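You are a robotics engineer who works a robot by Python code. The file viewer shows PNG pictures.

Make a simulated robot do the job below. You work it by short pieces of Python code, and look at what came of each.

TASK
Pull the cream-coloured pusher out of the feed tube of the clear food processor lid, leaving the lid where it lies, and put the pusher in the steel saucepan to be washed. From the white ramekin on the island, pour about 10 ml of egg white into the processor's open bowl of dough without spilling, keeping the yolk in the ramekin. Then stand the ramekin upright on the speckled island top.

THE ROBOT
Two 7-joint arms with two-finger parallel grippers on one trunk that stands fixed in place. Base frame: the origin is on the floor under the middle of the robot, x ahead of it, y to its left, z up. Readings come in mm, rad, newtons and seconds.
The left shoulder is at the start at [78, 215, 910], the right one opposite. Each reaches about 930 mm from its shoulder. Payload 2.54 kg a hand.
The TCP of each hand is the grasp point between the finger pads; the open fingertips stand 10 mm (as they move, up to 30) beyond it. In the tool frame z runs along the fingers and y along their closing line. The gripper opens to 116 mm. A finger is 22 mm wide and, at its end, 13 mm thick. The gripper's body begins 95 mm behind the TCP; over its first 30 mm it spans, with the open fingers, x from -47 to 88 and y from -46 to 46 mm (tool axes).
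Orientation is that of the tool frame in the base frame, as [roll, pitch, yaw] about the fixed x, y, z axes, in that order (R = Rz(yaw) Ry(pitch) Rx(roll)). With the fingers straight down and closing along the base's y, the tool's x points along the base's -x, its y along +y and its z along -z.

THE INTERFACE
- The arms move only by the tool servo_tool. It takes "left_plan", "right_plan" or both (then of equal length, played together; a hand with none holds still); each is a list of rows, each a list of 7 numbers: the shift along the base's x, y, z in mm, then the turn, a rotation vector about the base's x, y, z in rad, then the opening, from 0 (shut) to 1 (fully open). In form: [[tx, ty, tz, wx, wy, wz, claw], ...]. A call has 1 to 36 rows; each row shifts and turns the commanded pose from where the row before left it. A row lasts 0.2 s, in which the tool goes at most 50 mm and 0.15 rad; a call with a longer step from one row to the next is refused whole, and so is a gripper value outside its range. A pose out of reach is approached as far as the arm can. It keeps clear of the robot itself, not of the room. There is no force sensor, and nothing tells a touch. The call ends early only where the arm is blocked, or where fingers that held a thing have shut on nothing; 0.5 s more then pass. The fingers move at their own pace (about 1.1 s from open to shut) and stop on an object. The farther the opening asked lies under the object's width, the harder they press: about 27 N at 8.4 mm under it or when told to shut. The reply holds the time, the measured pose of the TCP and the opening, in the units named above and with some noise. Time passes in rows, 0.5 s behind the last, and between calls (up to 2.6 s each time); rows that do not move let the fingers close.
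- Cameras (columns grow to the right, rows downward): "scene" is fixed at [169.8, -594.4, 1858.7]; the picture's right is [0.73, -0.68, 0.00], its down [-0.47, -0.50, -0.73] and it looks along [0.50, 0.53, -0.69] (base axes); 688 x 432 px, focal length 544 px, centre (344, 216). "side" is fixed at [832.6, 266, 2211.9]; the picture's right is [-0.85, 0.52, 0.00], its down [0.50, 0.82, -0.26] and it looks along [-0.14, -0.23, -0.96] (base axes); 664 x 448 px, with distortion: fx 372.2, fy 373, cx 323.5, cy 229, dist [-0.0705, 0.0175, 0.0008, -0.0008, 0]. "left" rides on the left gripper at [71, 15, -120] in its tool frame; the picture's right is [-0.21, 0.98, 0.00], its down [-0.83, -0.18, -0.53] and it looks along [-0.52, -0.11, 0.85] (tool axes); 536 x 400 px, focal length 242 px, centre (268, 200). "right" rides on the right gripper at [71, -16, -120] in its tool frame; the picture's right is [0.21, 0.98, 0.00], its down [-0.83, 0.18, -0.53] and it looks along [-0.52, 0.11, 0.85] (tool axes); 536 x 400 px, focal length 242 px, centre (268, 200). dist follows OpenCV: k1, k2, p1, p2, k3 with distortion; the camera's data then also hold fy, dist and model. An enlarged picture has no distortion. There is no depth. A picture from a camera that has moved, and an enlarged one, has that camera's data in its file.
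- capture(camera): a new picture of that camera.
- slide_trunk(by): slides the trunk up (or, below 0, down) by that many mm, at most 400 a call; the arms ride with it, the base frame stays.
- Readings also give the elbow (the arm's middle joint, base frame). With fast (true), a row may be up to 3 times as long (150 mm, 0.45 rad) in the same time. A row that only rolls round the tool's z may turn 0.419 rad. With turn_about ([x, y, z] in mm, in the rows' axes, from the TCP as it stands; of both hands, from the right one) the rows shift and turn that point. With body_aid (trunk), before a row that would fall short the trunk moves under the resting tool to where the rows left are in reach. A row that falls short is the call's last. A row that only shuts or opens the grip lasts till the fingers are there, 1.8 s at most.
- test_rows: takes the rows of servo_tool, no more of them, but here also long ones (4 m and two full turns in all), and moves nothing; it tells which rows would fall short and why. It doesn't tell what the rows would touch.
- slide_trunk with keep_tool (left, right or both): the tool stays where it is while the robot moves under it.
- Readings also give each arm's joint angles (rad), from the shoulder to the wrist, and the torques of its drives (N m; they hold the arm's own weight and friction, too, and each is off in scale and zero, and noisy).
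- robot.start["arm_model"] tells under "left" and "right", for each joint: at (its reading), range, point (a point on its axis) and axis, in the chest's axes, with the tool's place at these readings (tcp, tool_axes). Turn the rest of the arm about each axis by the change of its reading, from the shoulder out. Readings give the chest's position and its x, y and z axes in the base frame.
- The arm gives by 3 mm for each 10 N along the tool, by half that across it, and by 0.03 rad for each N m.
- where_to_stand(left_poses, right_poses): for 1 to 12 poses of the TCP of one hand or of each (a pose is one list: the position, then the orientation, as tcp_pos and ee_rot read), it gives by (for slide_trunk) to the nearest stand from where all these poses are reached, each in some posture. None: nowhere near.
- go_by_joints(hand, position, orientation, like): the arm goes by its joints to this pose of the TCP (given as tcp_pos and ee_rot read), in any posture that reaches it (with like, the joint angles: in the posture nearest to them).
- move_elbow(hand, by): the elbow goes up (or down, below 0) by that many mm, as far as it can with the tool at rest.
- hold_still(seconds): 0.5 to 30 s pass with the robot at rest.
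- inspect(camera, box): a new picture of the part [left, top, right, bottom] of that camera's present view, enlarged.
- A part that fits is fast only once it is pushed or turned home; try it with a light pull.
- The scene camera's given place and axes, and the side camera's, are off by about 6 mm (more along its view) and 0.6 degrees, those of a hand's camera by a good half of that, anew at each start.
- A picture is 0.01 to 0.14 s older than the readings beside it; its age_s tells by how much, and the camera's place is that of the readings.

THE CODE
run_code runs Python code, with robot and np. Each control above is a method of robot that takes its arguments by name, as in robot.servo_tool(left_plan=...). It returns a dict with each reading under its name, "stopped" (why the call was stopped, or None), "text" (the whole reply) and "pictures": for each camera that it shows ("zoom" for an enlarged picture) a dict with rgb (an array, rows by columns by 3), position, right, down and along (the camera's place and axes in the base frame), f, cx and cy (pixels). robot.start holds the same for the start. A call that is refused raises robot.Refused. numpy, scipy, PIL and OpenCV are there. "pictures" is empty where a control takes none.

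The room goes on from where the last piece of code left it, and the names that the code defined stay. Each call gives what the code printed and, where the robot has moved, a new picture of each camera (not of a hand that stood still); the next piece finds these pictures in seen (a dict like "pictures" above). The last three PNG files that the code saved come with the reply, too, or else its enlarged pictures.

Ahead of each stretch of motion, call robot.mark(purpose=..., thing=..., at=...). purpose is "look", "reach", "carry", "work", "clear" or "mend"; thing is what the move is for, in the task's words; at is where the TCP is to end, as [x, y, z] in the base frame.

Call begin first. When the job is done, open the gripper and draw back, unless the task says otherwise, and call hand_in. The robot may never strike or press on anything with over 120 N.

Request:
begin()

```text
The code runs in /workdir/runs/start0.
time_s: 0.0
left_tcp_pos: [467.2, 215.6, 1126.0]
left_ee_rot: [-3.14, -0.002, 3.141]
left_gripper_width: 116.0
left_joint angles: [2.768, 0.483, -2.222, 1.185, 2.489, -2.011, 0.557]
left_joint torques: [7.44, -1.47, 3.48, -6.13, 0.3, -0.06, 0.11]
left_elbow: [201.8, 361.7, 1200.7]
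right_tcp_pos: [355.8, -214.2, 1124.4]
right_ee_rot: [3.141, 0.002, -3.14]
right_gripper_width: 115.8
right_joint angles: [-0.079, 2.543, 0.831, 1.517, 2.644, -1.988, 0.686]
right_joint torques: [6.97, 4.25, 4.86, -5.88, -0.03, 0.04, -0.04]
right_elbow: [114.4, -402.6, 1203.6]
trunk travel left (down, up): [-147.0, 142.0]
chest position: [48.8, -0.1, 911.1]
chest axes: [[1.0, 0.0, 0.0], [0.0, 1.0, 0.0], [0.0, 0.0, 1.0]]
at 0 s; pictures: scene, right, left, side
```

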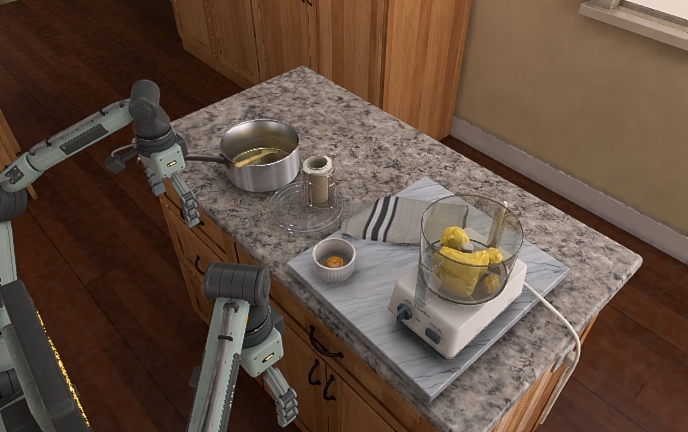

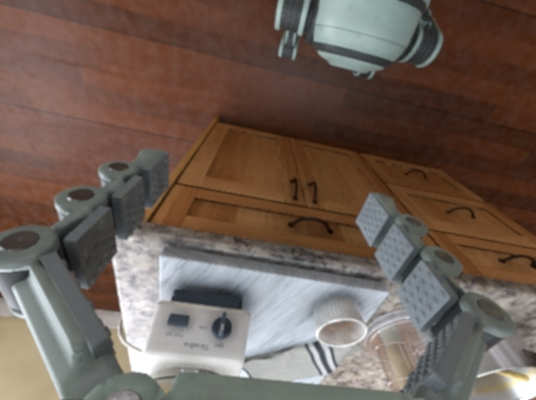

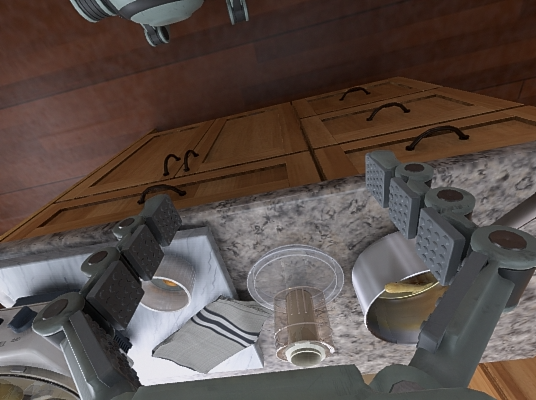

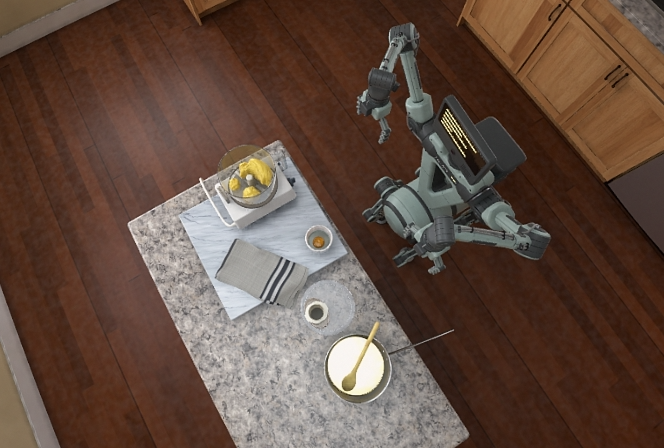

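```python
import json
print(robot.start.keys())
print(robot.start['arm_model'])
for k,v in robot.start['pictures'].items():
    print(k,{a:b for a,b in v.items() if a!='rgb'})
Z={}
Z['s_lid']=robot.inspect(camera='scene',box=[255,135,375,245])['pictures']['zoom']
Z['s_ram']=robot.inspect(camera='scene',box=[295,225,375,295])['pictures']['zoom']
Z['s_bowl']=robot.inspect(camera='scene',box=[380,180,550,365])['pictures']['zoom']
for k,v in Z.items(): print(k,v['rgb'].shape,{a:b for a,b in v.items() if a!='rgb'})
```

```text
dict_keys(['stopped', 'text', 'time_s', 'left_tcp_pos', 'left_ee_rot', 'left_gripper_width', 'left_joint angles', 'left_joint torques', 'left_elbow', 'right_tcp_pos', 'right_ee_rot', 'right_gripper_width', 'right_joint angles', 'right_joint torques', 'right_elbow', 'trunk travel left (down, up)', 'chest position', 'chest axes', 'pictures', 'arm_model'])
{'left': {'at': [2.76879, 0.48381, -2.22233, 1.1849, 2.48814, -2.0101, 0.55641], 'range': [[-1.15192, 2.96706], [-0.40143, 2.56563], [-2.56563, 2.56563], [0.03491, 2.51327], [-2.86234, 2.86234], [-2.00713, 2.00713], [-3.00197, 3.00197]], 'point': [[30.0, 150.6, 0.0], [30.0, 215.0, 0.0], [63.9, 263.8, 86.6], [156.9, 363.7, 291.0], [241.3, 325.8, 351.6], [419.2, 215.5, 449.8], [419.1, 215.4, 394.8]], 'axis': [[0.0, -1.0, 0.0], [-0.9313, 0.0, 0.3643], [-0.3225, -0.4652, -0.8244], [0.6377, 0.5368, -0.5524], [-0.7695, 0.4769, -0.4248], [-0.5279, -0.8493, 0.0025], [0.0018, 0.0019, 1.0]], 'slides': [False, False, False, False, False, False, False], 'tcp': [418.8, 215.1, 214.8], 'tool_axes': [[-1.0, -0.0003, 0.0018], [-0.0003, 1.0, -0.0019], [-0.0018, -0.0019, -1.0]]}, 'right': {'at': [-0.07819, 2.54294, 0.8306, 1.51617, 2.64348, -1.98863, 0.68626], 'range': [[-1.15192, 2.96706], [-0.40143, 2.56563], [-2.56563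, 2.56563], [0.03491, 2.51327], [-2.86234, 2.86234], [-2.00713, 2.00713], [-3.00197, 3.00197]], 'point': [[30.0, -150.6, 0.0], [30.0, -215.0, 0.0], [36.8, -274.2, 86.5], [66.7, -400.0, 295.5], [144.2, -349.0, 355.8], [307.7, -215.3, 449.7], [307.8, -215.3, 394.7]], 'axis': [[0.0, -1.0, 0.0], [-0.9969, 0.0, 0.0781], [0.0646, -0.5635, 0.8236], [-0.7063, 0.5572, 0.4366], [0.7074, 0.5783, 0.4064], [0.6329, -0.7742, 0.0], [0.0005, 0.0004, -1.0]], 'slides': [False, False, False, False, False, False, False], 'tcp': [307.9, -215.2, 214.7], 'tool_axes': [[-1.0, 0.0009, -0.0005], [0.0009, 1.0, 0.0004], [0.0005, 0.0004, -1.0]]}}
scene {'position': array([ 169.8, -594.4, 1858.7]), 'right': array([ 0.729 , -0.6845,  0.    ]), 'down': array([-0.4704, -0.5011, -0.7264]), 'along': array([ 0.4972,  0.5295, -0.6873]), 'f': 543.5, 'cx': 344.0, 'cy': 216.0, 'age_s': 0.129}
right {'position': array([ 286.3, -230.8, 1245.9]), 'right': array([-0.2134,  0.977 ,  0.0012]), 'down': array([0.8255, 0.1796, 0.535 ]), 'along': array([ 0.5225,  0.1152, -0.8448]), 'f': 241.9, 'cx': 268.0, 'cy': 200.0, 'age_s': 0.039}
left {'position': array([ 395.1,  231.4, 1245.1]), 'right': array([ 0.2156,  0.9765, -0.0025]), 'down': array([ 0.826 , -0.181 ,  0.5337]), 'along': array([ 0.5207, -0.1171, -0.8456]), 'f': 241.9, 'cx': 268.0, 'cy': 200.0, 'age_s': 0.045}
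side {'position': array([ 832.6,  266. , 2211.9]), 'right': array([-0.8544,  0.5196,  0.    ]), 'down': array([ 0.501 ,  0.8239, -0.2649]), 'along': array([-0.1377, -0.2264, -0.9643]), 'f': 372.2, 'cx': 323.5, 'cy': 229.0, 'fy': 373.0, 'dist': array([-0.0705,  0.0175,  0.0008, -0.0008,  0.    ]), 'model': 'radial', 'age_s': 0.097}
s_lid (432, 688, 3) {'position': array([ 169.8, -594.4, 1858.7]), 'right': array([ 0.729 , -0.6845,  0.    ]), 'down': array([-0.4704, -0.5011, -0.7264]), 'along': array([ 0.4972,  0.5295, -0.6873]), 'f': 2134.6, 'cx': 457.9, 'cy': 318.1, 'age_s': 0.129}
s_ram (432, 688, 3) {'position': array([ 169.8, -594.4, 1858.7]), 'right': array([ 0.729 , -0.6845,  0.    ]), 'down': array([-0.4704, -0.5011, -0.7264]), 'along': array([ 0.4972,  0.5295, -0.6873]), 'f': 3354.3, 'cx': 399.5, 'cy': -55.5, 'age_s': 0.129}
s_bowl (432, 688, 3) {'position': array([ 169.8, -594.4, 1858.7]), 'right': array([ 0.729 , -0.6845,  0.    ]), 'down': array([-0.4704, -0.5011, -0.7264]), 'along': array([ 0.4972,  0.5295, -0.6873]), 'f': 1269.2, 'cx': 61.4, 'cy': 84.1, 'age_s': 0.129}
at 0 s; pictures: 002_zoom.png, 003_zoom.png, 004_zoom.png
```

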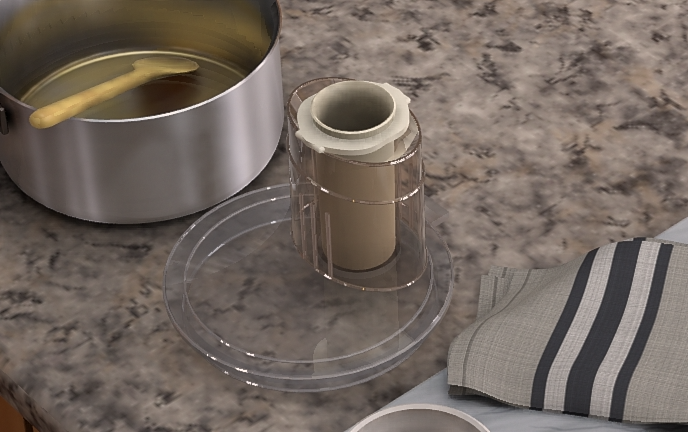

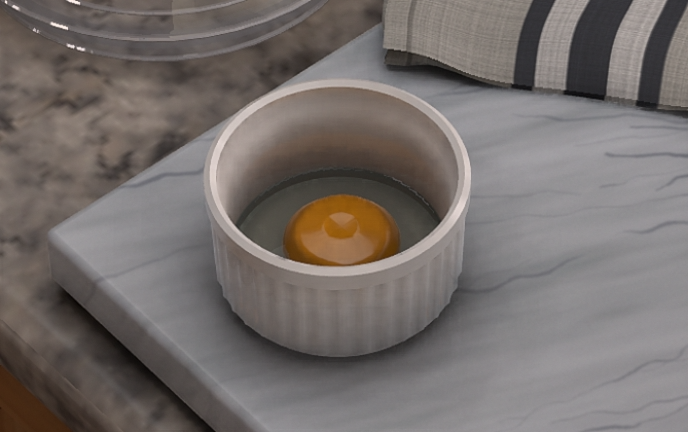

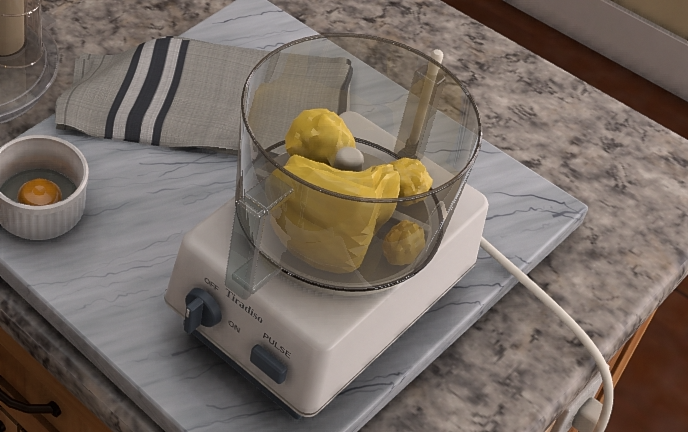

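```python
Z['d_lid']=robot.inspect(camera='side',box=[285,270,375,345])['pictures']['zoom']
Z['d_ram']=robot.inspect(camera='side',box=[280,205,360,275])['pictures']['zoom']
Z['d_bowl']=robot.inspect(camera='side',box=[195,135,305,235])['pictures']['zoom']
for k,v in Z.items(): print(k,v['rgb'].shape,{a:b for a,b in v.items() if a!='rgb'})
```

```text
s_lid (432, 688, 3) {'position': array([ 169.8, -594.4, 1858.7]), 'right': array([ 0.729 , -0.6845,  0.    ]), 'down': array([-0.4704, -0.5011, -0.7264]), 'along': array([ 0.4972,  0.5295, -0.6873]), 'f': 2134.6, 'cx': 457.9, 'cy': 318.1, 'age_s': 0.129}
s_ram (432, 688, 3) {'position': array([ 169.8, -594.4, 1858.7]), 'right': array([ 0.729 , -0.6845,  0.    ]), 'down': array([-0.4704, -0.5011, -0.7264]), 'along': array([ 0.4972,  0.5295, -0.6873]), 'f': 3354.3, 'cx': 399.5, 'cy': -55.5, 'age_s': 0.129}
s_bowl (432, 688, 3) {'position': array([ 169.8, -594.4, 1858.7]), 'right': array([ 0.729 , -0.6845,  0.    ]), 'down': array([-0.4704, -0.5011, -0.7264]), 'along': array([ 0.4972,  0.5295, -0.6873]), 'f': 1269.2, 'cx': 61.4, 'cy': 84.1, 'age_s': 0.129}
d_lid (447, 664, 3) {'position': array([ 832.6,  266. , 2211.9]), 'right': array([-0.8544,  0.5196,  0.    ]), 'down': array([ 0.501 ,  0.8239, -0.2649]), 'along': array([-0.1377, -0.2264, -0.9643]), 'f': 2198.3, 'cx': 293.0, 'cy': -242.1, 'age_s': 0.097}
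d_ram (447, 664, 3) {'position': array([ 832.6,  266. , 2211.9]), 'right': array([-0.8544,  0.5196,  0.    ]), 'down': array([ 0.501 ,  0.8239, -0.2649]), 'along': array([-0.1377, -0.2264, -0.9643]), 'f': 2375.7, 'cx': 354.2, 'cy': 153.2, 'age_s': 0.097}
d_bowl (447, 664, 3) {'position': array([ 832.6,  266. , 2211.9]), 'right': array([-0.8544,  0.5196,  0.    ]), 'down': array([ 0.501 ,  0.8239, -0.2649]), 'along': array([-0.1377, -0.2264, -0.9643]), 'f': 1646.8, 'cx': 660.6, 'cy': 420.2, 'age_s': 0.097}
at 0 s; pictures: 005_zoom.png, 006_zoom.png, 007_zoom.png
```

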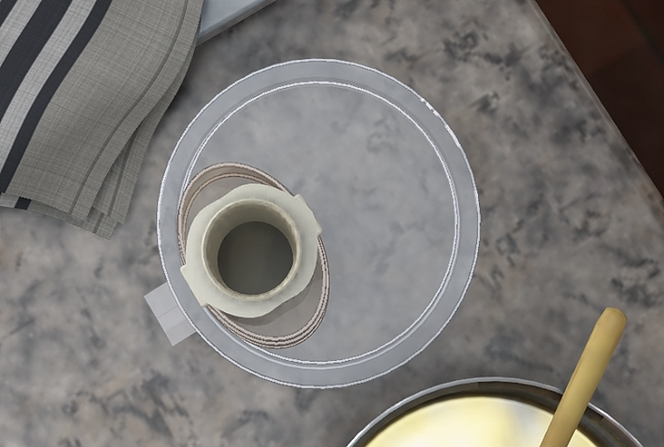

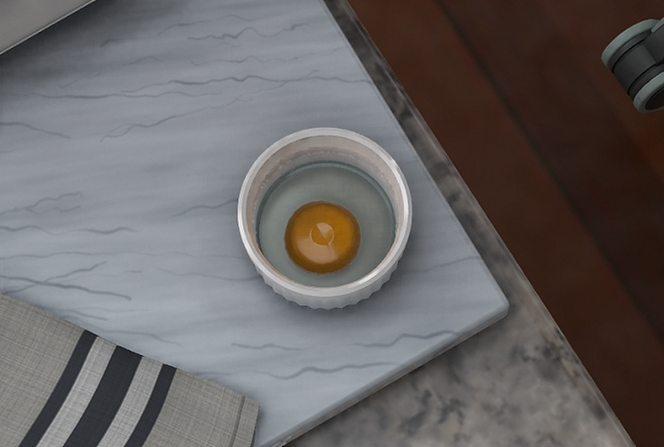

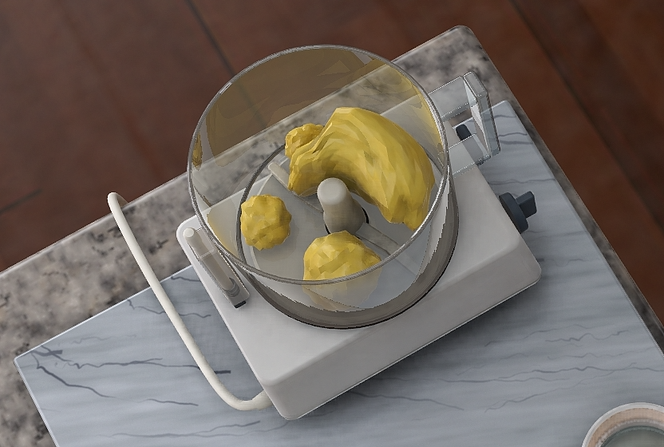

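```python
Z['d_pan']=robot.inspect(camera='side',box=[310,310,460,415])['pictures']['zoom']
Z['s_pan']=robot.inspect(camera='scene',box=[180,105,320,205])['pictures']['zoom']
Z['l_lid']=robot.inspect(camera='left',box=[230,235,360,380])['pictures']['zoom']
for k,v in Z.items(): print(k,v['rgb'].shape,{a:b for a,b in v.items() if a!='rgb'})
```

```text
s_lid (432, 688, 3) {'position': array([ 169.8, -594.4, 1858.7]), 'right': array([ 0.729 , -0.6845,  0.    ]), 'down': array([-0.4704, -0.5011, -0.7264]), 'along': array([ 0.4972,  0.5295, -0.6873]), 'f': 2134.6, 'cx': 457.9, 'cy': 318.1, 'age_s': 0.129}
s_ram (432, 688, 3) {'position': array([ 169.8, -594.4, 1858.7]), 'right': array([ 0.729 , -0.6845,  0.    ]), 'down': array([-0.4704, -0.5011, -0.7264]), 'along': array([ 0.4972,  0.5295, -0.6873]), 'f': 3354.3, 'cx': 399.5, 'cy': -55.5, 'age_s': 0.129}
s_bowl (432, 688, 3) {'position': array([ 169.8, -594.4, 1858.7]), 'right': array([ 0.729 , -0.6845,  0.    ]), 'down': array([-0.4704, -0.5011, -0.7264]), 'along': array([ 0.4972,  0.5295, -0.6873]), 'f': 1269.2, 'cx': 61.4, 'cy': 84.1, 'age_s': 0.129}
d_lid (447, 664, 3) {'position': array([ 832.6,  266. , 2211.9]), 'right': array([-0.8544,  0.5196,  0.    ]), 'down': array([ 0.501 ,  0.8239, -0.2649]), 'along': array([-0.1377, -0.2264, -0.9643]), 'f': 2198.3, 'cx': 293.0, 'cy': -242.1, 'age_s': 0.097}
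d_ram (447, 664, 3) {'position': array([ 832.6,  266. , 2211.9]), 'right': array([-0.8544,  0.5196,  0.    ]), 'down': array([ 0.501 ,  0.8239, -0.2649]), 'along': array([-0.1377, -0.2264, -0.9643]), 'f': 2375.7, 'cx': 354.2, 'cy': 153.2, 'age_s': 0.097}
d_bowl (447, 664, 3) {'position': array([ 832.6,  266. , 2211.9]), 'right': array([-0.8544,  0.5196,  0.    ]), 'down': array([ 0.501 ,  0.8239, -0.2649]), 'along': array([-0.1377, -0.2264, -0.9643]), 'f': 1646.8, 'cx': 660.6, 'cy': 420.2, 'age_s': 0.097}
d_pan (447, 664, 3) {'position': array([ 832.6,  266. , 2211.9]), 'right': array([-0.8544,  0.5196,  0.    ]), 'down': array([ 0.501 ,  0.8239, -0.2649]), 'along': array([-0.1377, -0.2264, -0.9643]), 'f': 1523.0, 'cx': 73.2, 'cy': -331.8, 'age_s': 0.097}
s_pan (432, 688, 3) {'position': array([ 169.8, -594.4, 1858.7]), 'right': array([ 0.729 , -0.6845,  0.    ]), 'down': array([-0.4704, -0.5011, -0.7264]), 'along': array([ 0.4972,  0.5295, -0.6873]), 'f': 2348.0, 'cx': 750.1, 'cy': 479.5, 'age_s': 0.129}
l_lid (400, 536, 3) {'position': array([ 395.1,  231.4, 1245.1]), 'right': array([ 0.2156,  0.9765, -0.0025]), 'down': array([ 0.826 , -0.181 ,  0.5337]), 'along': array([ 0.5207, -0.1171, -0.8456]), 'f': 667.4, 'cx': 193.5, 'cy': -96.6, 'age_s': 0.045}
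at 0 s; pictures: 008_zoom.png, 009_zoom.png, 010_zoom.png
```

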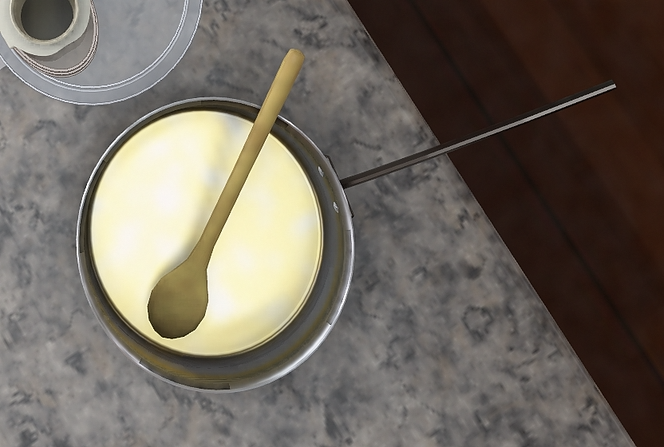

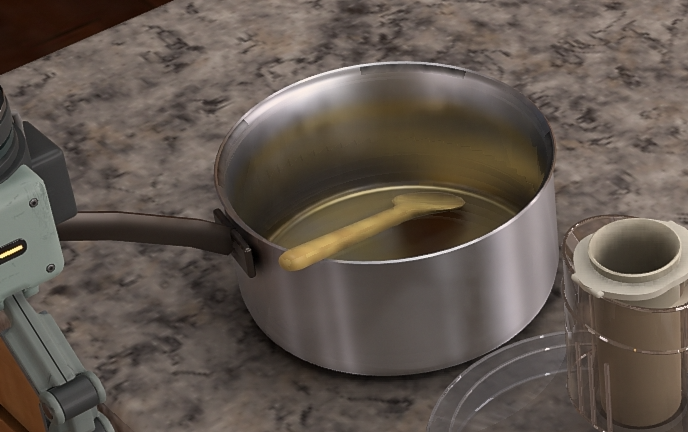

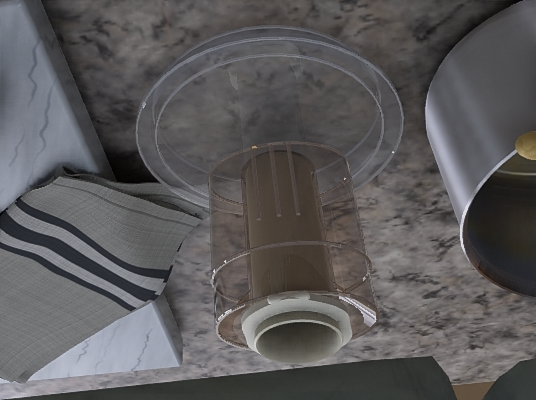

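```python
import cv2
from PIL import Image, ImageDraw
from scipy.optimize import least_squares
from scipy.spatial.transform import Rotation as Rot
def ray(c,u,v):
    if 'dist' in c and c.get('dist') is not None:
        K=np.array([[c['f'],0,c['cx']],[0,c['fy'],c['cy']],[0,0,1]])
        p=cv2.undistortPoints(np.array([[[u,v]]],float),K,np.array(c['dist']))[0,0]
    else: p=[(u-c['cx'])/c['f'],(v-c['cy'])/c['f']]
    d=c['along']+p[0]*c['right']+p[1]*c['down']
    return c['position'],d/np.linalg.norm(d)
def proj(c,P):
    P=np.atleast_2d(P)-c['position']
    x=P@c['right'];y=P@c['down'];z=P@c['along']
    x=x/z;y=y/z
    if 'dist' in c and c.get('dist') is not None:
        k1,k2,p1,p2,k3=c['dist'];r2=x*x+y*y;s=1+k1*r2+k2*r2*r2
        x,y=x*s+2*p1*x*y+p2*(r2+2*x*x),y*s+p1*(r2+2*y*y)+2*p2*x*y
        return np.c_[c['cx']+c['f']*x,c['cy']+c['fy']*y]
    return np.c_[c['cx']+c['f']*x,c['cy']+c['f']*y]
def tri(*obs):
    A=np.zeros((3,3));b=np.zeros(3);L=[]
    for c,u,v in obs:
        o,d=ray(c,u,v);M=np.eye(3)-np.outer(d,d);A+=M;b+=M@o;L.append((o,M))
    P=np.linalg.solve(A,b)
    return P.round(1),[round(float(np.linalg.norm(M@(P-o))),1) for o,M in L]
def onz(c,u,v,z):
    o,d=ray(c,u,v);return o+d*(z-o[2])/d[2]
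def fitc(c,pts,z):
    P=np.array([onz(c,u,v,z) for u,v in pts])[:,:2]
    r=least_squares(lambda q:np.linalg.norm(P-q[:2],axis=1)-q[2],[*P.mean(0),30])
    return r.x.round(1),np.abs(r.fun).max().round(2)
print('pusher top',tri((Z['s_lid'],354,107),(Z['d_lid'],251,250),(Z['l_lid'],298,342)))
print('pusher top',tri((Z['s_lid'],354,107),(Z['d_lid'],251,250)))
print('ram rim',tri((Z['s_ram'],338,177),(Z['d_ram'],324,212)))
print('yolk',tri((Z['s_ram'],341,222),(Z['d_ram'],322,233)))
print('bowl rim',tri((Z['s_bowl'],361,114),(Z['d_bowl'],318,165)))
print('spindle',tri((Z['s_bowl'],349,155),(Z['d_bowl'],332,190)))
print('pan rim',tri((Z['s_pan'],385,159),(Z['d_pan'],215,244)))
print('board corner',tri((Z['s_ram'],50,233),(Z['d_ram'],508,305)))
print('spoon tip',tri((Z['s_pan'],286,261),(Z['d_pan'],296,54)))
print('lid',tri((Z['s_lid'],309,282),(Z['d_lid'],319,223),(Z['l_lid'],270,137)))
S0=robot.start['pictures']
print('isl corner',tri((S0['scene'],642,258),(S0['side'],128,223)))
Z['s_p']=robot.inspect(camera='scene',box=[283,145,353,217])['pictures']['zoom']
Z['l_p']=robot.inspect(camera='left',box=[260,310,350,377])['pictures']['zoom']
Z['r_p']=robot.inspect(camera='right',box=[300,285,440,400])['pictures']['zoom']
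```

```text
pusher top (array([ 825.6,  202.7, 1054.9]), [6.3, 5.7, 5.3])
pusher top (array([ 826.2,  204.4, 1058.9]), [5.1, 5.1])
ram rim (array([692.4,  -1.6, 999.8]), [3.5, 3.5])
yolk (array([696. ,   1.4, 971.2]), [3.6, 3.6])
bowl rim (array([ 794.1, -251.7, 1185.6]), [4.8, 4.8])
spindle (array([ 792.4, -251.1, 1141.8]), [4.1, 4.1])
pan rim (array([ 805.1,  412.7, 1020.4]), [4.5, 4.5])
board corner (array([628.4,  83.7, 950.2]), [3.6, 3.6])
spoon tip (array([ 682.5,  329.9, 1055.2]), [2.6, 2.6])
lid (array([783.3, 203.3, 940.3]), [4.4, 6.1, 4.0])
isl corner (array([1259.1, -443. ,  910.4]), [7.3, 7.3])
at 0 s; pictures: 011_zoom.png, 012_zoom.png, 013_zoom.png
```

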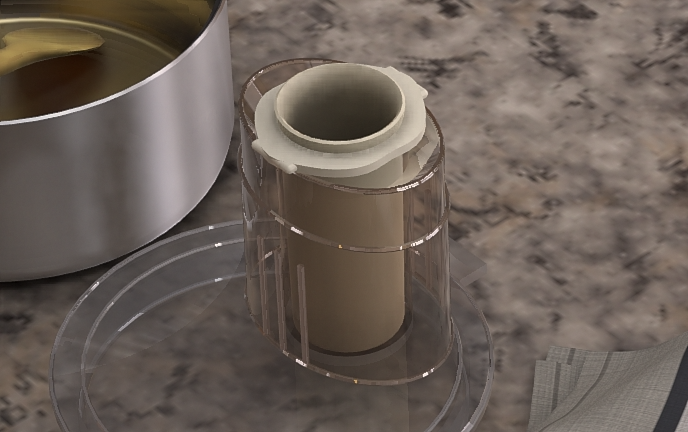

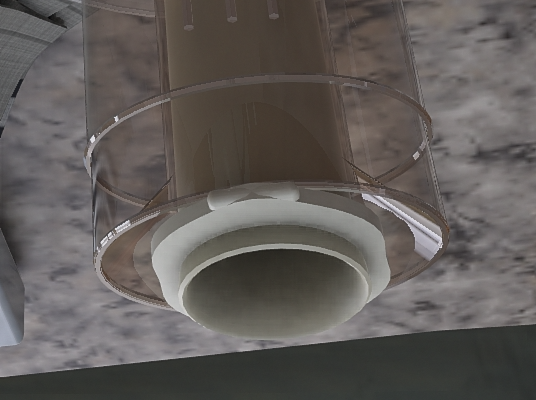

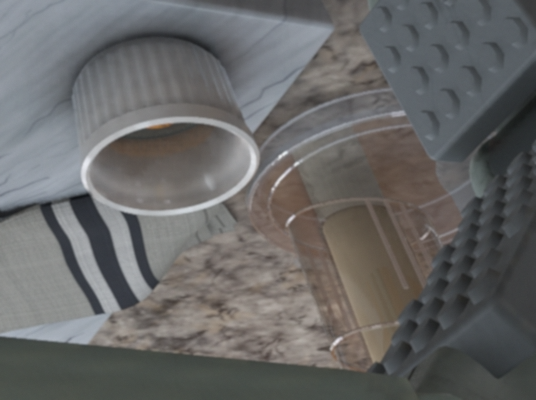

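```python
def mosaic(cam,box,k):
    # ideal pinhole picture enlarged k times over box
    base=robot.capture(camera=cam)['pictures'][cam]
    H,W=base['rgb'].shape[:2]
    l,t,r,b=box
    f=base['f']*k
    out=np.zeros((int((b-t)*k),int((r-l)*k),3),np.uint8)
    c=dict(position=base['position'],right=base['right'],down=base['down'],along=base['along'],f=f,cx=(base['cx']-l)*k,cy=(base['cy']-t)*k)
    tw,th=W/k,H/k
    xs=np.linspace(l,max(l,r-tw),int(np.ceil((r-l)/tw*1.1)))
    ys=np.linspace(t,max(t,b-th),int(np.ceil((b-t)/th*1.1)))
    for x in xs:
        for y in ys:
            z=robot.inspect(camera=cam,box=[int(x),int(y),int(min(W,x+tw)),int(min(H,y+th))])['pictures']['zoom']
            s=f/z['f']
            M=np.array([[s,0,c['cx']-s*z['cx']+0.5*s-0.5],[0,s,c['cy']-s*z['cy']+0.5*s-0.5]])
            w=cv2.warpAffine(z['rgb'],M,out.shape[1::-1],flags=cv2.INTER_LINEAR)
            m=cv2.warpAffine(np.full(z['rgb'].shape[:2],255,np.uint8),M,out.shape[1::-1])==255
            out[m]=w[m]
    c['rgb']=out
    return c
M={}
M['scene']=mosaic('scene',[150,60,660,432],3)
M['side']=mosaic('side',[110,120,480,448],3)
M['left0']=mosaic('left',[0,120,536,400],2)
M['right0']=mosaic('right',[100,200,536,400],2)
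def ortho(c,z,x0=560,x1=1280,y0=-480,y1=720,s=1.0):
    xs=np.arange(x1,x0,-s);ys=np.arange(y1,y0,-s)
    Y,X=np.meshgrid(ys,xs)
    uv=proj(c,np.c_[X.ravel(),Y.ravel(),np.full(X.size,z)]).reshape(*X.shape,2).astype(np.float32)-0.5
    return cv2.remap(c['rgb'],uv[...,0],uv[...,1],cv2.INTER_LINEAR)
O={k:ortho(v,920) for k,v in M.items()}
Image.fromarray(O['scene']).save('o1.png');Image.fromarray(O['side']).save('o2.png');Image.fromarray(np.vstack([O['left0'][250:],O['right0'][250:]])).save('o3.png')
```

```text
at 0 s; pictures: o1.png, o2.png, o3.png
```

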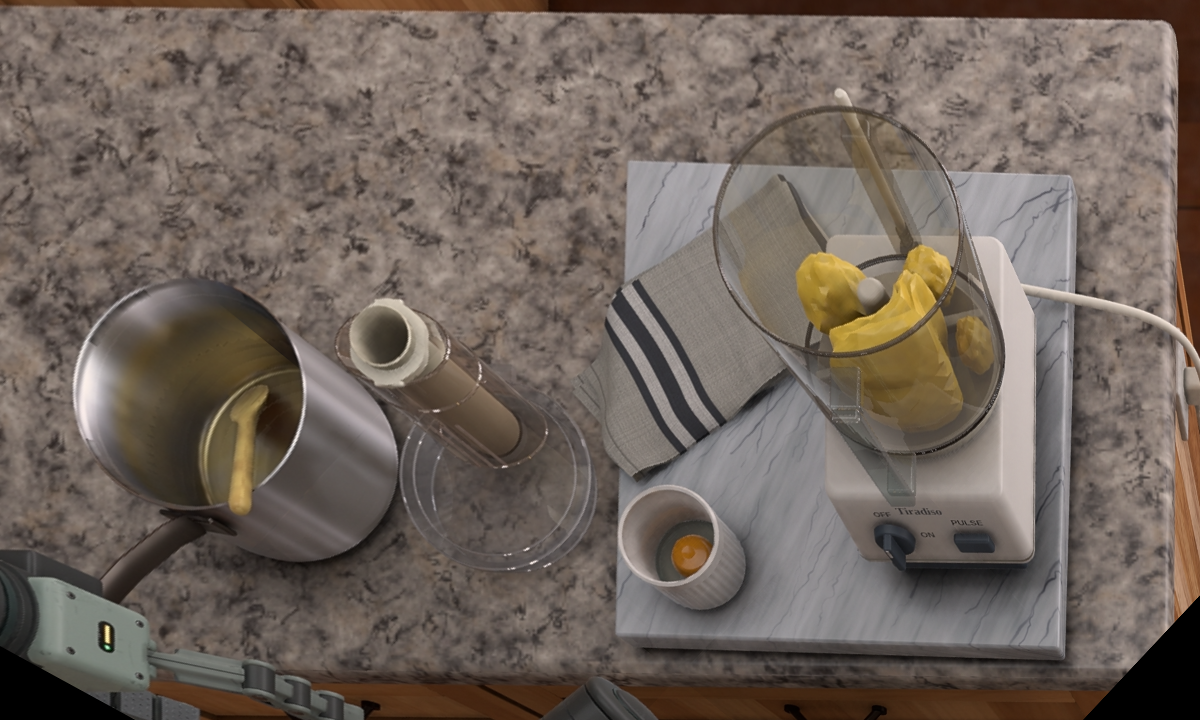

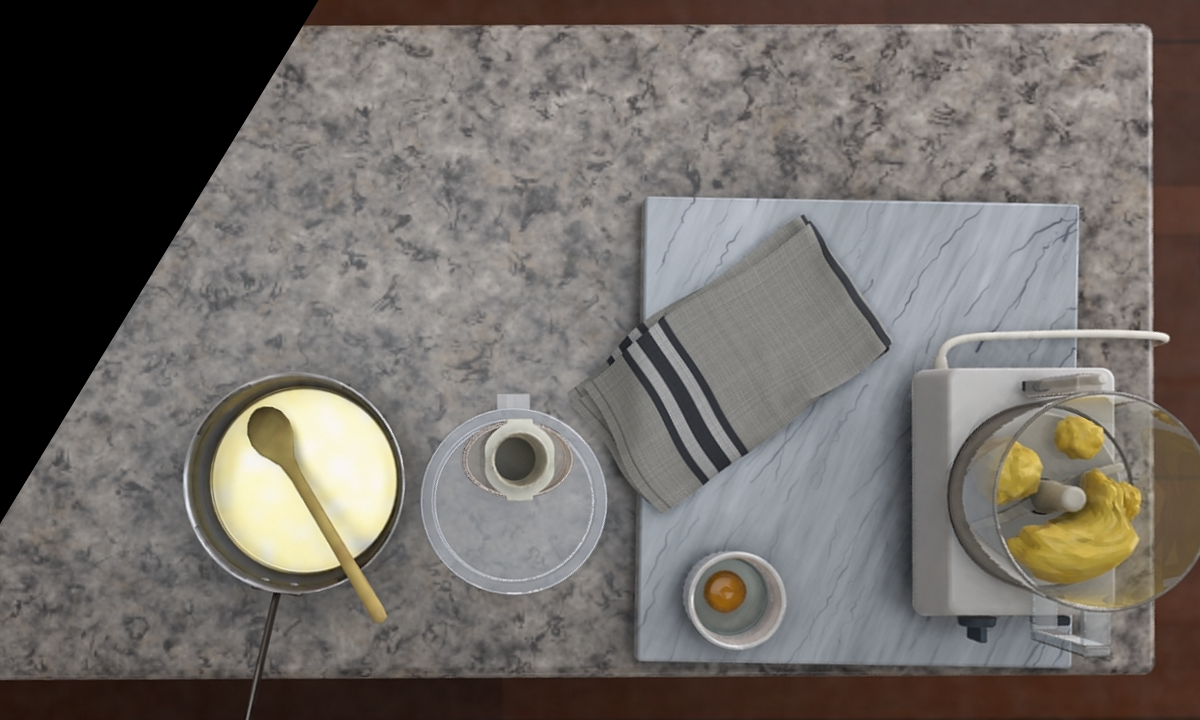

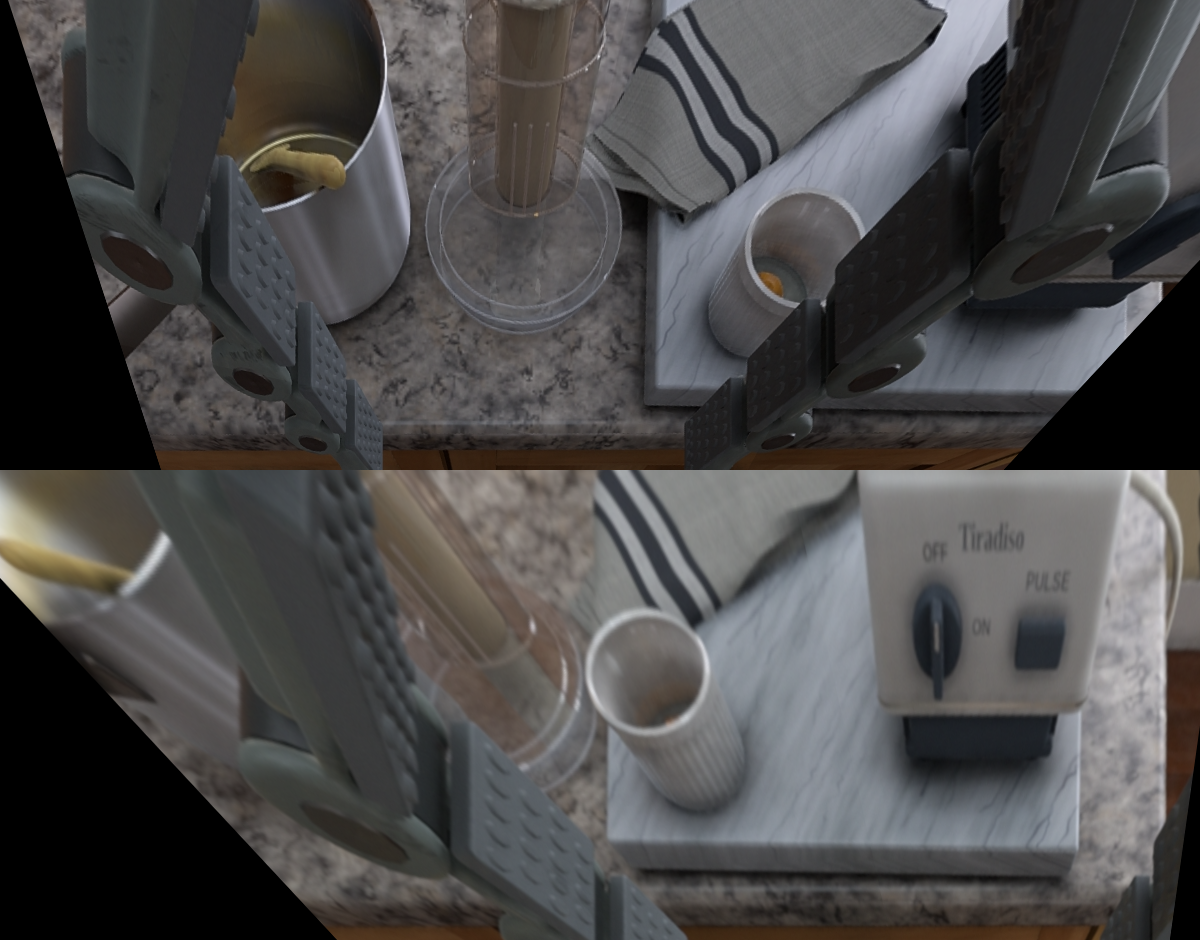

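```python
def hp(im):
    g=cv2.cvtColor(im,cv2.COLOR_RGB2GRAY).astype(np.float32)
    return cv2.GaussianBlur(g,(0,0),1.3)-cv2.GaussianBlur(g,(0,0),9)
def match(ca,cb,z,pts,h=22,sr=30,thr=0.62):
    A=ortho(ca,z);B=ortho(cb,z);a=hp(A);b=hp(B);out={}
    for (x,y) in pts:
        i=int(1280-x);j=int(720-y)
        if i-h-sr<0 or j-h-sr<0 or i+h+sr>=a.shape[0] or j+h+sr>=a.shape[1]: continue
        if A[i-h:i+h+1,j-h:j+h+1].max(2).min()==0: continue
        r=cv2.matchTemplate(b[i-h-sr:i+h+sr+1,j-h-sr:j+h+sr+1],a[i-h:i+h+1,j-h:j+h+1],cv2.TM_CCOEFF_NORMED)
        _,m,_,(u,v)=cv2.minMaxLoc(r)
        if m<thr or u in(0,2*sr) or v in(0,2*sr): continue
        du=0.5*(r[v,u-1]-r[v,u+1])/(r[v,u-1]-2*r[v,u]+r[v,u+1]);dv=0.5*(r[v-1,u]-r[v+1,u])/(r[v-1,u]-2*r[v,u]+r[v+1,u])
        dx=-(v+dv-sr);dy=-(u+du-sr)
        out[(x,y)]=(proj(ca,[x,y,z])[0],proj(cb,[x+dx,y+dy,z])[0],dx,dy,m)
    return out
def free_isl(x,y):
    if -385<y<170 and x<1145: return False
    if np.hypot(x-785,y-205)<125 or np.hypot(x-805,y-415)<140: return False
    return 625<x<1235 and y>-410
ip=[(x,y) for x in range(630,1240,28) for y in range(-410,700,28) if free_isl(x,y)]+[(650,110),(680,110),(650,140),(680,140),(650,-395),(680,-395)]
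bp=[(x,y) for x in range(660,830,22) for y in range(-150,-70,22)]+[(x,y) for x in range(990,1060,25) for y in range(-310,-190,25)]
MM={}
for k in ['scene','left0','right0']:
    MM[k,0]=match(M['side'],M[k],920,ip);MM[k,1]=match(M['side'],M[k],945,bp)
    for p in (0,1):
        print(k,p,len(MM[k,p]))
        if k!='scene' or p==1:
            for q,v in MM[k,p].items(): print('  ',q,np.round(v[2:],2))
```

```text
scene 0 210
scene 1 23
   (660, -150) [ 6.08 -2.13  0.85]
   (660, -128) [ 7.08 -1.96  0.97]
   (660, -106) [ 7.91 -1.84  0.96]
   (660, -84) [ 8.47 -1.68  0.86]
   (682, -128) [ 7.22 -1.99  0.94]
   (682, -106) [ 7.82 -2.02  0.97]
   (682, -84) [ 7.85 -2.18  0.69]
   (704, -128) [-0.88  2.03  0.71]
   (704, -106) [ 7.74 -2.14  0.97]
   (704, -84) [ 8.   -2.08  0.72]
   (726, -106) [ 6.13 -1.07  0.91]
   (726, -84) [ 8.7  -2.25  0.95]
   (748, -106) [-4.32  3.79  0.77]
   (748, -84) [ 8.42 -1.9   0.98]
   (770, -106) [-13.83   9.05   0.7 ]
   (770, -84) [ 8.73 -2.08  0.94]
   (792, -84) [10.7  -2.98  0.95]
   (814, -106) [0.71 0.76 0.67]
   (814, -84) [ 9.01 -2.12  0.96]
   (990, -310) [ 24.86 -16.16   0.75]
   (1015, -310) [10.89 -8.85  0.91]
   (1040, -310) [ 9.98 -8.27  0.99]
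   (1040, -285) [10.28 -7.85  0.98]
left0 0 74
   (630, 178) [-2.94 -8.17  0.95]
   (630, 206) [-2.87 -8.19  0.94]
   (630, 234) [-2.67 -8.1   0.93]
   (630, 262) [-2.54 -8.27  0.91]
   (630, 290) [-2.91 -8.27  0.89]
   (630, 318) [-2.77 -8.31  0.92]
   (630, 346) [-2.42 -8.85  0.83]
   (630, 514) [-2.9  -9.73  0.82]
   (630, 542) [ -2.51 -10.09   0.96]
   (630, 626) [1.000e-02 2.905e+01 1.000e+00]
   (630, 654) [-7.   -0.07  1.  ]
   (658, 178) [-3.11 -8.13  0.97]
   (658, 206) [-3.03 -8.19  0.94]
   (658, 234) [-2.92 -8.33  0.95]
   (658, 262) [-2.78 -8.31  0.99]
   (658, 290) [-2.86 -8.31  0.98]
   (658, 318) [-3.08 -8.37  0.72]
   (658, 542) [ -2.79 -10.07   0.97]
   (658, 570) [ -2.46 -10.94   0.84]
   (658, 654) [-5.    9.95  0.94]
   (686, 290) [-2.99 -8.44  0.88]
   (686, 542) [ -2.94 -10.39   0.93]
   (686, 570) [-2.77 -9.97  0.67]
   (686, 654) [17.62 26.02  1.  ]
   (714, 542) [ -2.88 -10.43   0.65]
   (714, 654) [ 2.99 29.2   0.88]
   (882, 290) [-3.96 -9.1   0.83]
   (910, 262) [-3.81 -8.95  0.76]
   (910, 290) [-4.13 -9.05  0.98]
   (938, 262) [-4.22 -9.42  0.73]
   (938, 290) [-4.22 -9.22  0.95]
   (938, 318) [-4.31 -9.55  0.9 ]
   (966, 290) [-4.5  -8.99  0.93]
   (966, 318) [-4.54 -9.81  0.97]
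   (994, 262) [-4.7  -9.24  0.67]
   (994, 290) [-4.64 -9.37  0.94]
   (994, 318) [-4.64 -9.76  0.97]
   (1022, 262) [-4.97 -9.14  0.7 ]
   (1022, 290) [-4.63 -9.62  0.97]
   (1022, 318) [-4.73 -9.78  0.98]
   (1050, 290) [-4.9  -9.54  0.97]
   (1050, 318) [-5.   -9.83  0.99]
   (1050, 346) [ -4.95 -10.29   0.69]
   (1078, 290) [-5.11 -9.37  0.92]
   (1078, 318) [-5.26 -9.85  0.99]
   (1078, 346) [ -5.32 -10.06   0.98]
   (1078, 374) [ -5.04 -10.39   0.75]
   (1106, 290) [-5.32 -9.64  0.95]
   (1106, 318) [-5.44 -9.86  0.98]
   (1106, 346) [ -5.61 -10.05   0.99]
   (1106, 374) [ -5.62 -10.21   0.98]
   (1106, 402) [ -6.03 -10.43   0.9 ]
   (1106, 430) [ -6.28 -11.12   0.62]
   (1134, 262) [-5.22 -9.54  0.87]
   (1134, 290) [-5.69 -9.93  0.98]
   (1134, 318) [ -5.68 -10.07   0.98]
   (1134, 346) [ -5.77 -10.15   0.98]
   (1134, 374) [ -5.83 -10.39   0.98]
   (1134, 402) [ -6.25 -10.57   0.98]
   (1134, 430) [ -6.21 -10.88   0.98]
   (1162, 318) [ -6.13 -10.1    0.74]
   (1162, 346) [ -6.08 -10.29   0.98]
   (1162, 374) [ -6.09 -10.39   0.99]
   (1162, 402) [ -6.47 -10.6    0.99]
   (1162, 430) [ -6.49 -10.74   0.94]
   (1190, 346) [ -6.53 -10.28   0.87]
   (1190, 374) [ -6.6  -10.7    0.97]
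   (1190, 402) [ -7.57 -11.07   0.81]
   (1218, 346) [-6.72 -9.68  0.69]
   (1218, 374) [ -6.78 -10.7    0.68]
   (650, 110) [-2.96 -8.94  0.94]
   (680, 110) [-3.49 -8.73  0.92]
   (650, 140) [-3.11 -7.99  0.99]
   (680, 140) [-3.65 -8.24  0.89]
left0 1 3
   (814, -84) [ 13.06 -16.85   0.7 ]
   (1015, -210) [  6.47 -14.78   0.8 ]
   (1040, -210) [  6.27 -14.91   0.96]
right0 0 44
   (630, 402) [ 2.45 -0.09  0.83]
   (630, 514) [-11.87  27.68   1.  ]
   (630, 542) [ 2.6  16.76  1.  ]
   (630, 570) [ -9.   -18.04   0.97]
   (658, 542) [-18.01  21.87   1.  ]
   (658, 570) [10.   22.33  1.  ]
   (658, 598) [13.7  -0.1   0.96]
   (686, 570) [-9.56 25.75  1.  ]
   (686, 598) [18. 29.  1.]
   (686, 626) [ -2.93 -17.09   1.  ]
   (714, 598) [-11.    24.76   1.  ]
   (714, 626) [12.01 19.89  1.  ]
   (714, 654) [25.04  8.02  1.  ]
   (742, 626) [-16.01  15.73   1.  ]
   (742, 654) [-5.13  2.84  1.  ]
   (770, 626) [-29.18  28.75   0.94]
   (770, 654) [-4.34 26.21  0.98]
   (910, 178) [ 9.   -1.5   0.78]
   (938, 178) [ 9.68 -0.9   0.95]
   (938, 206) [ 9.97 -0.91  0.89]
   (966, 178) [10.3  -0.95  0.95]
   (966, 206) [10.42 -0.5   0.95]
   (966, 234) [10.6  -0.27  0.82]
   (994, 178) [11.07 -0.82  0.94]
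   (994, 206) [11.3  -0.49  0.95]
   (994, 234) [11.11  0.07  0.92]
   (994, 262) [11.8   0.15  0.66]
   (1022, 178) [11.96 -0.48  0.94]
   (1022, 206) [11.98 -0.13  0.95]
   (1022, 234) [12.07  0.47  0.94]
   (1022, 262) [12.15  0.92  0.89]
   (1022, 290) [12.59  1.48  0.8 ]
   (1050, 178) [13.31 -0.71  0.94]
   (1050, 206) [12.88 -0.19  0.94]
   (1050, 234) [12.88  0.43  0.93]
   (1050, 262) [12.8   1.04  0.92]
   (1050, 290) [12.67  1.4   0.86]
   (1078, 178) [13.13 -0.35  0.82]
   (1078, 206) [13.17 -0.21  0.74]
   (1078, 234) [13.33  0.29  0.73]
   (1078, 262) [13.11  1.24  0.78]
   (1078, 290) [12.31  1.07  0.69]
   (1218, 374) [25.02 -1.28  1.  ]
   (1218, 402) [15.1  22.69  1.  ]
right0 1 32
   (660, -150) [10.56 -4.24  0.89]
   (660, -128) [ 9.81 -2.91  0.93]
   (660, -106) [ 9.5  -2.02  0.94]
   (660, -84) [ 9.8  -2.05  0.81]
   (682, -150) [11.17 -3.99  0.72]
   (682, -128) [10.71 -3.02  0.94]
   (682, -106) [10.05 -2.07  0.96]
   (682, -84) [26.63 17.78  0.65]
   (704, -150) [15.77 -5.1   0.71]
   (704, -128) [11.56 -3.19  0.96]
   (704, -106) [10.62 -2.22  0.95]
   (704, -84) [11.14 -1.83  0.71]
   (726, -150) [ 6.62 -1.32  0.74]
   (726, -128) [11.95 -3.01  0.95]
   (726, -106) [11.2  -1.89  0.94]
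   (726, -84) [12.63 -2.14  0.93]
   (748, -150) [-9.64  6.15  0.67]
   (748, -128) [12.89 -3.06  0.92]
   (748, -106) [12.13 -1.99  0.93]
   (748, -84) [13.1  -1.88  0.95]
   (770, -150) [2.29 3.3  0.69]
   (770, -128) [13.63 -3.25  0.93]
   (770, -106) [14.71 -3.07  0.9 ]
   (770, -84) [12.66 -1.17  0.93]
   (792, -150) [2.65 3.88 0.66]
   (792, -128) [12.82 -2.16  0.9 ]
   (792, -106) [14.37 -1.91  0.92]
   (792, -84) [14.15 -1.11  0.94]
   (814, -150) [2.4  6.78 0.68]
   (814, -128) [12.97 -1.88  0.87]
   (814, -106) [15.49 -1.91  0.94]
   (814, -84) [16.13 -1.89  0.96]
at 0 s; pictures: none, as the robot has not moved
```

```python
names=['scene','side','left','right']
def corr(c,q):
    # q: shift (camera axes, mm) and turn (camera axes, rad)
    B=np.c_[c['right'],c['down'],c['along']]
    U,_,Vt=np.linalg.svd(B);B=U@Vt
    B2=B@Rot.from_rotvec(q[3:]).as_matrix()
    d=dict(c);d['position']=c['position']+B@q[:3];d['right'],d['down'],d['along']=B2.T
    return d
def onzv(c,uv,z):
    d=c['along']+((uv[:,0]-c['cx'])/c['f'])[:,None]*c['right']+((uv[:,1]-c['cy'])/c['f'])[:,None]*c['down']
    return c['position']+d*((z-c['position'][2])/d[:,2])[:,None]
pairs=[]
for (k,p),mm in MM.items():
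    v=[w for q,w in mm.items() if 0.88<w[4]<0.997 and not(k=='right0' and q[1]>300) and not (k=='left0' and q[1]>600)]
    if not v: continue
    pairs.append(('side',M['side'],k.rstrip('0'),M[k],p,np.array([w[0] for w in v]),np.array([w[1] for w in v])))
def BA(pairs):
    def res(x):
        Q={n:x[6*i:6*i+6]*[1,1,1,1e-3,1e-3,1e-3] for i,n in enumerate(names)};r=[]
        for na,ca,nb,cb,p,ua,ub in pairs:
            e=(onzv(corr(ca,Q[na]),ua,x[24+p])-onzv(corr(cb,Q[nb]),ub,x[24+p]))[:,:2].ravel()/0.7
            r.append(np.sign(e)*np.sqrt(np.log1p(e*e)))
        for i,n in enumerate(names):
            s=np.array([4,4,7,6,6,6.])*(1 if i<2 else 0.55)
            r.append(x[6*i:6*i+6]/s)
        return np.concatenate(r)
    s=least_squares(res,np.r_[np.zeros(24),920,945])
    sd=np.sqrt(np.diag(np.linalg.inv(s.jac.T@s.jac)))
    print(s.x[:24].reshape(4,6).round(1),s.x[24:],sd[24:],np.median(np.abs(s.fun)))
    return {n:s.x[6*i:6*i+6]*[1,1,1,1e-3,1e-3,1e-3] for i,n in enumerate(names)},s.x[24:]
Q,ZZ=BA(pairs)
pre={'s':'scene','d':'side','l':'left','r':'right'}
def C(k): return corr(Z[k],Q[pre[k[0]]])
def report():
    print('pusher top',tri((C('s_lid'),354,107),(C('d_lid'),251,250),(C('l_p'),275,292)))
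    print('ram rim',tri((C('s_ram'),338,177),(C('d_ram'),324,212),(C('r_p'),170,166)))
    print('yolk',tri((C('s_ram'),341,222),(C('d_ram'),322,233)))
    print('bowl rim',tri((C('s_bowl'),361,114),(C('d_bowl'),318,165)))
    print('spindle',tri((C('s_bowl'),349,155),(C('d_bowl'),332,190)))
    print('pan rim',tri((C('s_pan'),385,159),(C('d_pan'),215,244)))
    print('board corner',tri((C('s_ram'),50,233),(C('d_ram'),508,305)))
    print('spoon tip',tri((C('s_pan'),286,261),(C('d_pan'),296,54)))
    print('spoon end',tri((C('s_pan'),464,201),(C('d_pan'),168,338)))
    print('lid',tri((C('s_lid'),309,282),(C('d_lid'),319,223),(C('l_lid'),270,137)))
    print('rod',tri((C('s_bowl'),438,52),(C('d_bowl'),189,233)))
report()
```

```text
[[ 1.1 -0.9  5.9 -5.8 -5.7 -5.8]
 [-0.8 -2.5 -1.   4.2 -0.1  3.5]
 [ 0.6  0.4 -2.  -0.4  1.9  2.1]
 [ 0.  -0.9  1.2  4.1  0.5  0.9]] [921.05992635 950.91614984] [2.64445178 2.58544394] 0.1134838143634753
pusher top (array([ 820.2,  200.4, 1055.2]), [0.2, 0.1, 0.1])
ram rim (array([ 686.3,   -6.2, 1000.2]), [0.0, 0.5, 0.6])
yolk (array([690. ,  -3.4, 971.9]), [0.2, 0.2])
bowl rim (array([ 787.5, -254.4, 1189. ]), [0.3, 0.3])
spindle (array([ 785.8, -253.9, 1145.6]), [0.4, 0.4])
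pan rim (array([ 799.4,  409.8, 1013.2]), [0.5, 0.5])
board corner (array([622.6,  78.6, 949.5]), [0.3, 0.3])
spoon tip (array([ 676.6,  326.2, 1049.6]), [1.3, 1.3])
spoon end (array([873.1, 454.7, 919.1]), [8.4, 8.4])
lid (array([778.4, 200.6, 941. ]), [2.8, 0.9, 2.6])
rod (array([ 883.9, -254.4, 1191.6]), [0.0, 0.0])
at 0 s; pictures: none, as the robot has not moved
```

```python
print('ring',fitc(C('d_lid'),[(202,250),(301,250),(251,199),(251,300)],1055))
print('ring s',fitc(C('s_p'),[(276,104),(405,104),(340,63),(340,146)],1055))
print('tab near L',tri((C('s_p'),256,145),(C('l_p'),214,201),(C('d_lid'),319,230)))
print('tab near R',tri((C('s_p'),291,168),(C('l_p'),293,193),(C('d_lid'),299,198)))
for u,v in [(186,240),(215,198),(260,184),(300,195),(321,231),(312,275),(290,298),(245,318),(201,306),(181,269)]:
    print('fl',onz(C('d_lid'),u,v,1046).round(1))
for u,v in [(205,168),(302,342)]:
    print('tube',onz(C('d_lid'),u,v,1042).round(1))
print('lid',fitc(C('d_lid'),[(157,223),(481,223),(319,59),(319,388)],941))
print('ram out',fitc(C('d_ram'),[(237,212),(412,212),(324,127),(324,297)],1000))
print('ram in',fitc(C('d_ram'),[(246,212),(403,212),(324,136),(324,287)],1000))
print('ram s out',fitc(C('s_ram'),[(205,178),(471,178),(338,79),(338,277)],1000))
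print('ram s in',fitc(C('s_ram'),[(217,178),(459,178),(338,88),(338,266)],1000))
print('bowl',fitc(C('d_bowl'),[(188,170),(448,160),(322,44),(312,284)],1189))
print('pan',fitc(C('d_pan'),[(76,244),(355,244),(215,97),(215,392)],1013))
def circ(c,r,z,n=90):
    a=np.linspace(0,2*np.pi,n);return np.c_[c[0]+r*np.cos(a),c[1]+r*np.sin(a),np.full(n,z)]
def over(c,curves,fn,k=2):
    im=Image.fromarray(c['rgb']).resize((c['rgb'].shape[1]*k,c['rgb'].shape[0]*k),Image.BICUBIC);d=ImageDraw.Draw(im)
    cols=['red','lime','cyan','yellow','magenta','blue','orange','white']
    for i,P in enumerate(curves):
        for u,v in proj(c,P)*k: d.ellipse([u-1,v-1,u+1,v+1],fill=cols[i%8])
    im.save(fn)
pc=[820.2,200.4]
cv=[circ(pc,26,1055),circ(pc,26,1047),circ(pc,34,1047),circ(pc,24,945),circ([778.4,200.6],82,921)]
over(C('s_p'),cv,'a.png');over(C('l_p'),cv,'b.png');over(C('l_lid'),cv,'c.png')
```

```text
ring (array([819.6, 200.2,  25.5]), np.float64(0.04))
ring s (array([820.1, 200.6,  26. ]), np.float64(0.49))
tab near L (array([ 781.5,  201.8, 1051.9]), [3.6, 11.2, 8.8])
tab near R (array([ 787.8,  198.8, 1044.6]), [4.4, 12.1, 9.0])
fl [ 846.1  177.9 1046. ]
fl [ 822.2  167.4 1046. ]
fl [ 798.4  173.5 1046. ]
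fl [ 783.6  189.3 1046. ]
fl [ 783.9  210.7 1046. ]
fl [ 799.6  227.2 1046. ]
fl [ 815.3  231.1 1046. ]
fl [ 840.3  227.6 1046. ]
fl [ 856.5  210.6 1046. ]
fl [ 855.8  189.2 1046. ]
tube [ 818.7  151.  1042. ]
tube [ 821.5  253.  1042. ]
lid (array([777.4, 200.2,  91.7]), np.float64(0.2))
ram out (array([686. ,  -6.9,  46.1]), np.float64(0.04))
ram in (array([685.9,  -7.1,  41.2]), np.float64(0.17))
ram s out (array([687. ,  -5.4,  45.8]), np.float64(0.09))
ram s in (array([687.1,  -5.3,  41.5]), np.float64(0.17))
bowl (array([ 786. , -256.4,   87.9]), np.float64(0.16))
pan (array([798.3, 407.9, 102.9]), np.float64(0.34))
at 0 s; pictures: a.png, b.png, c.png
```

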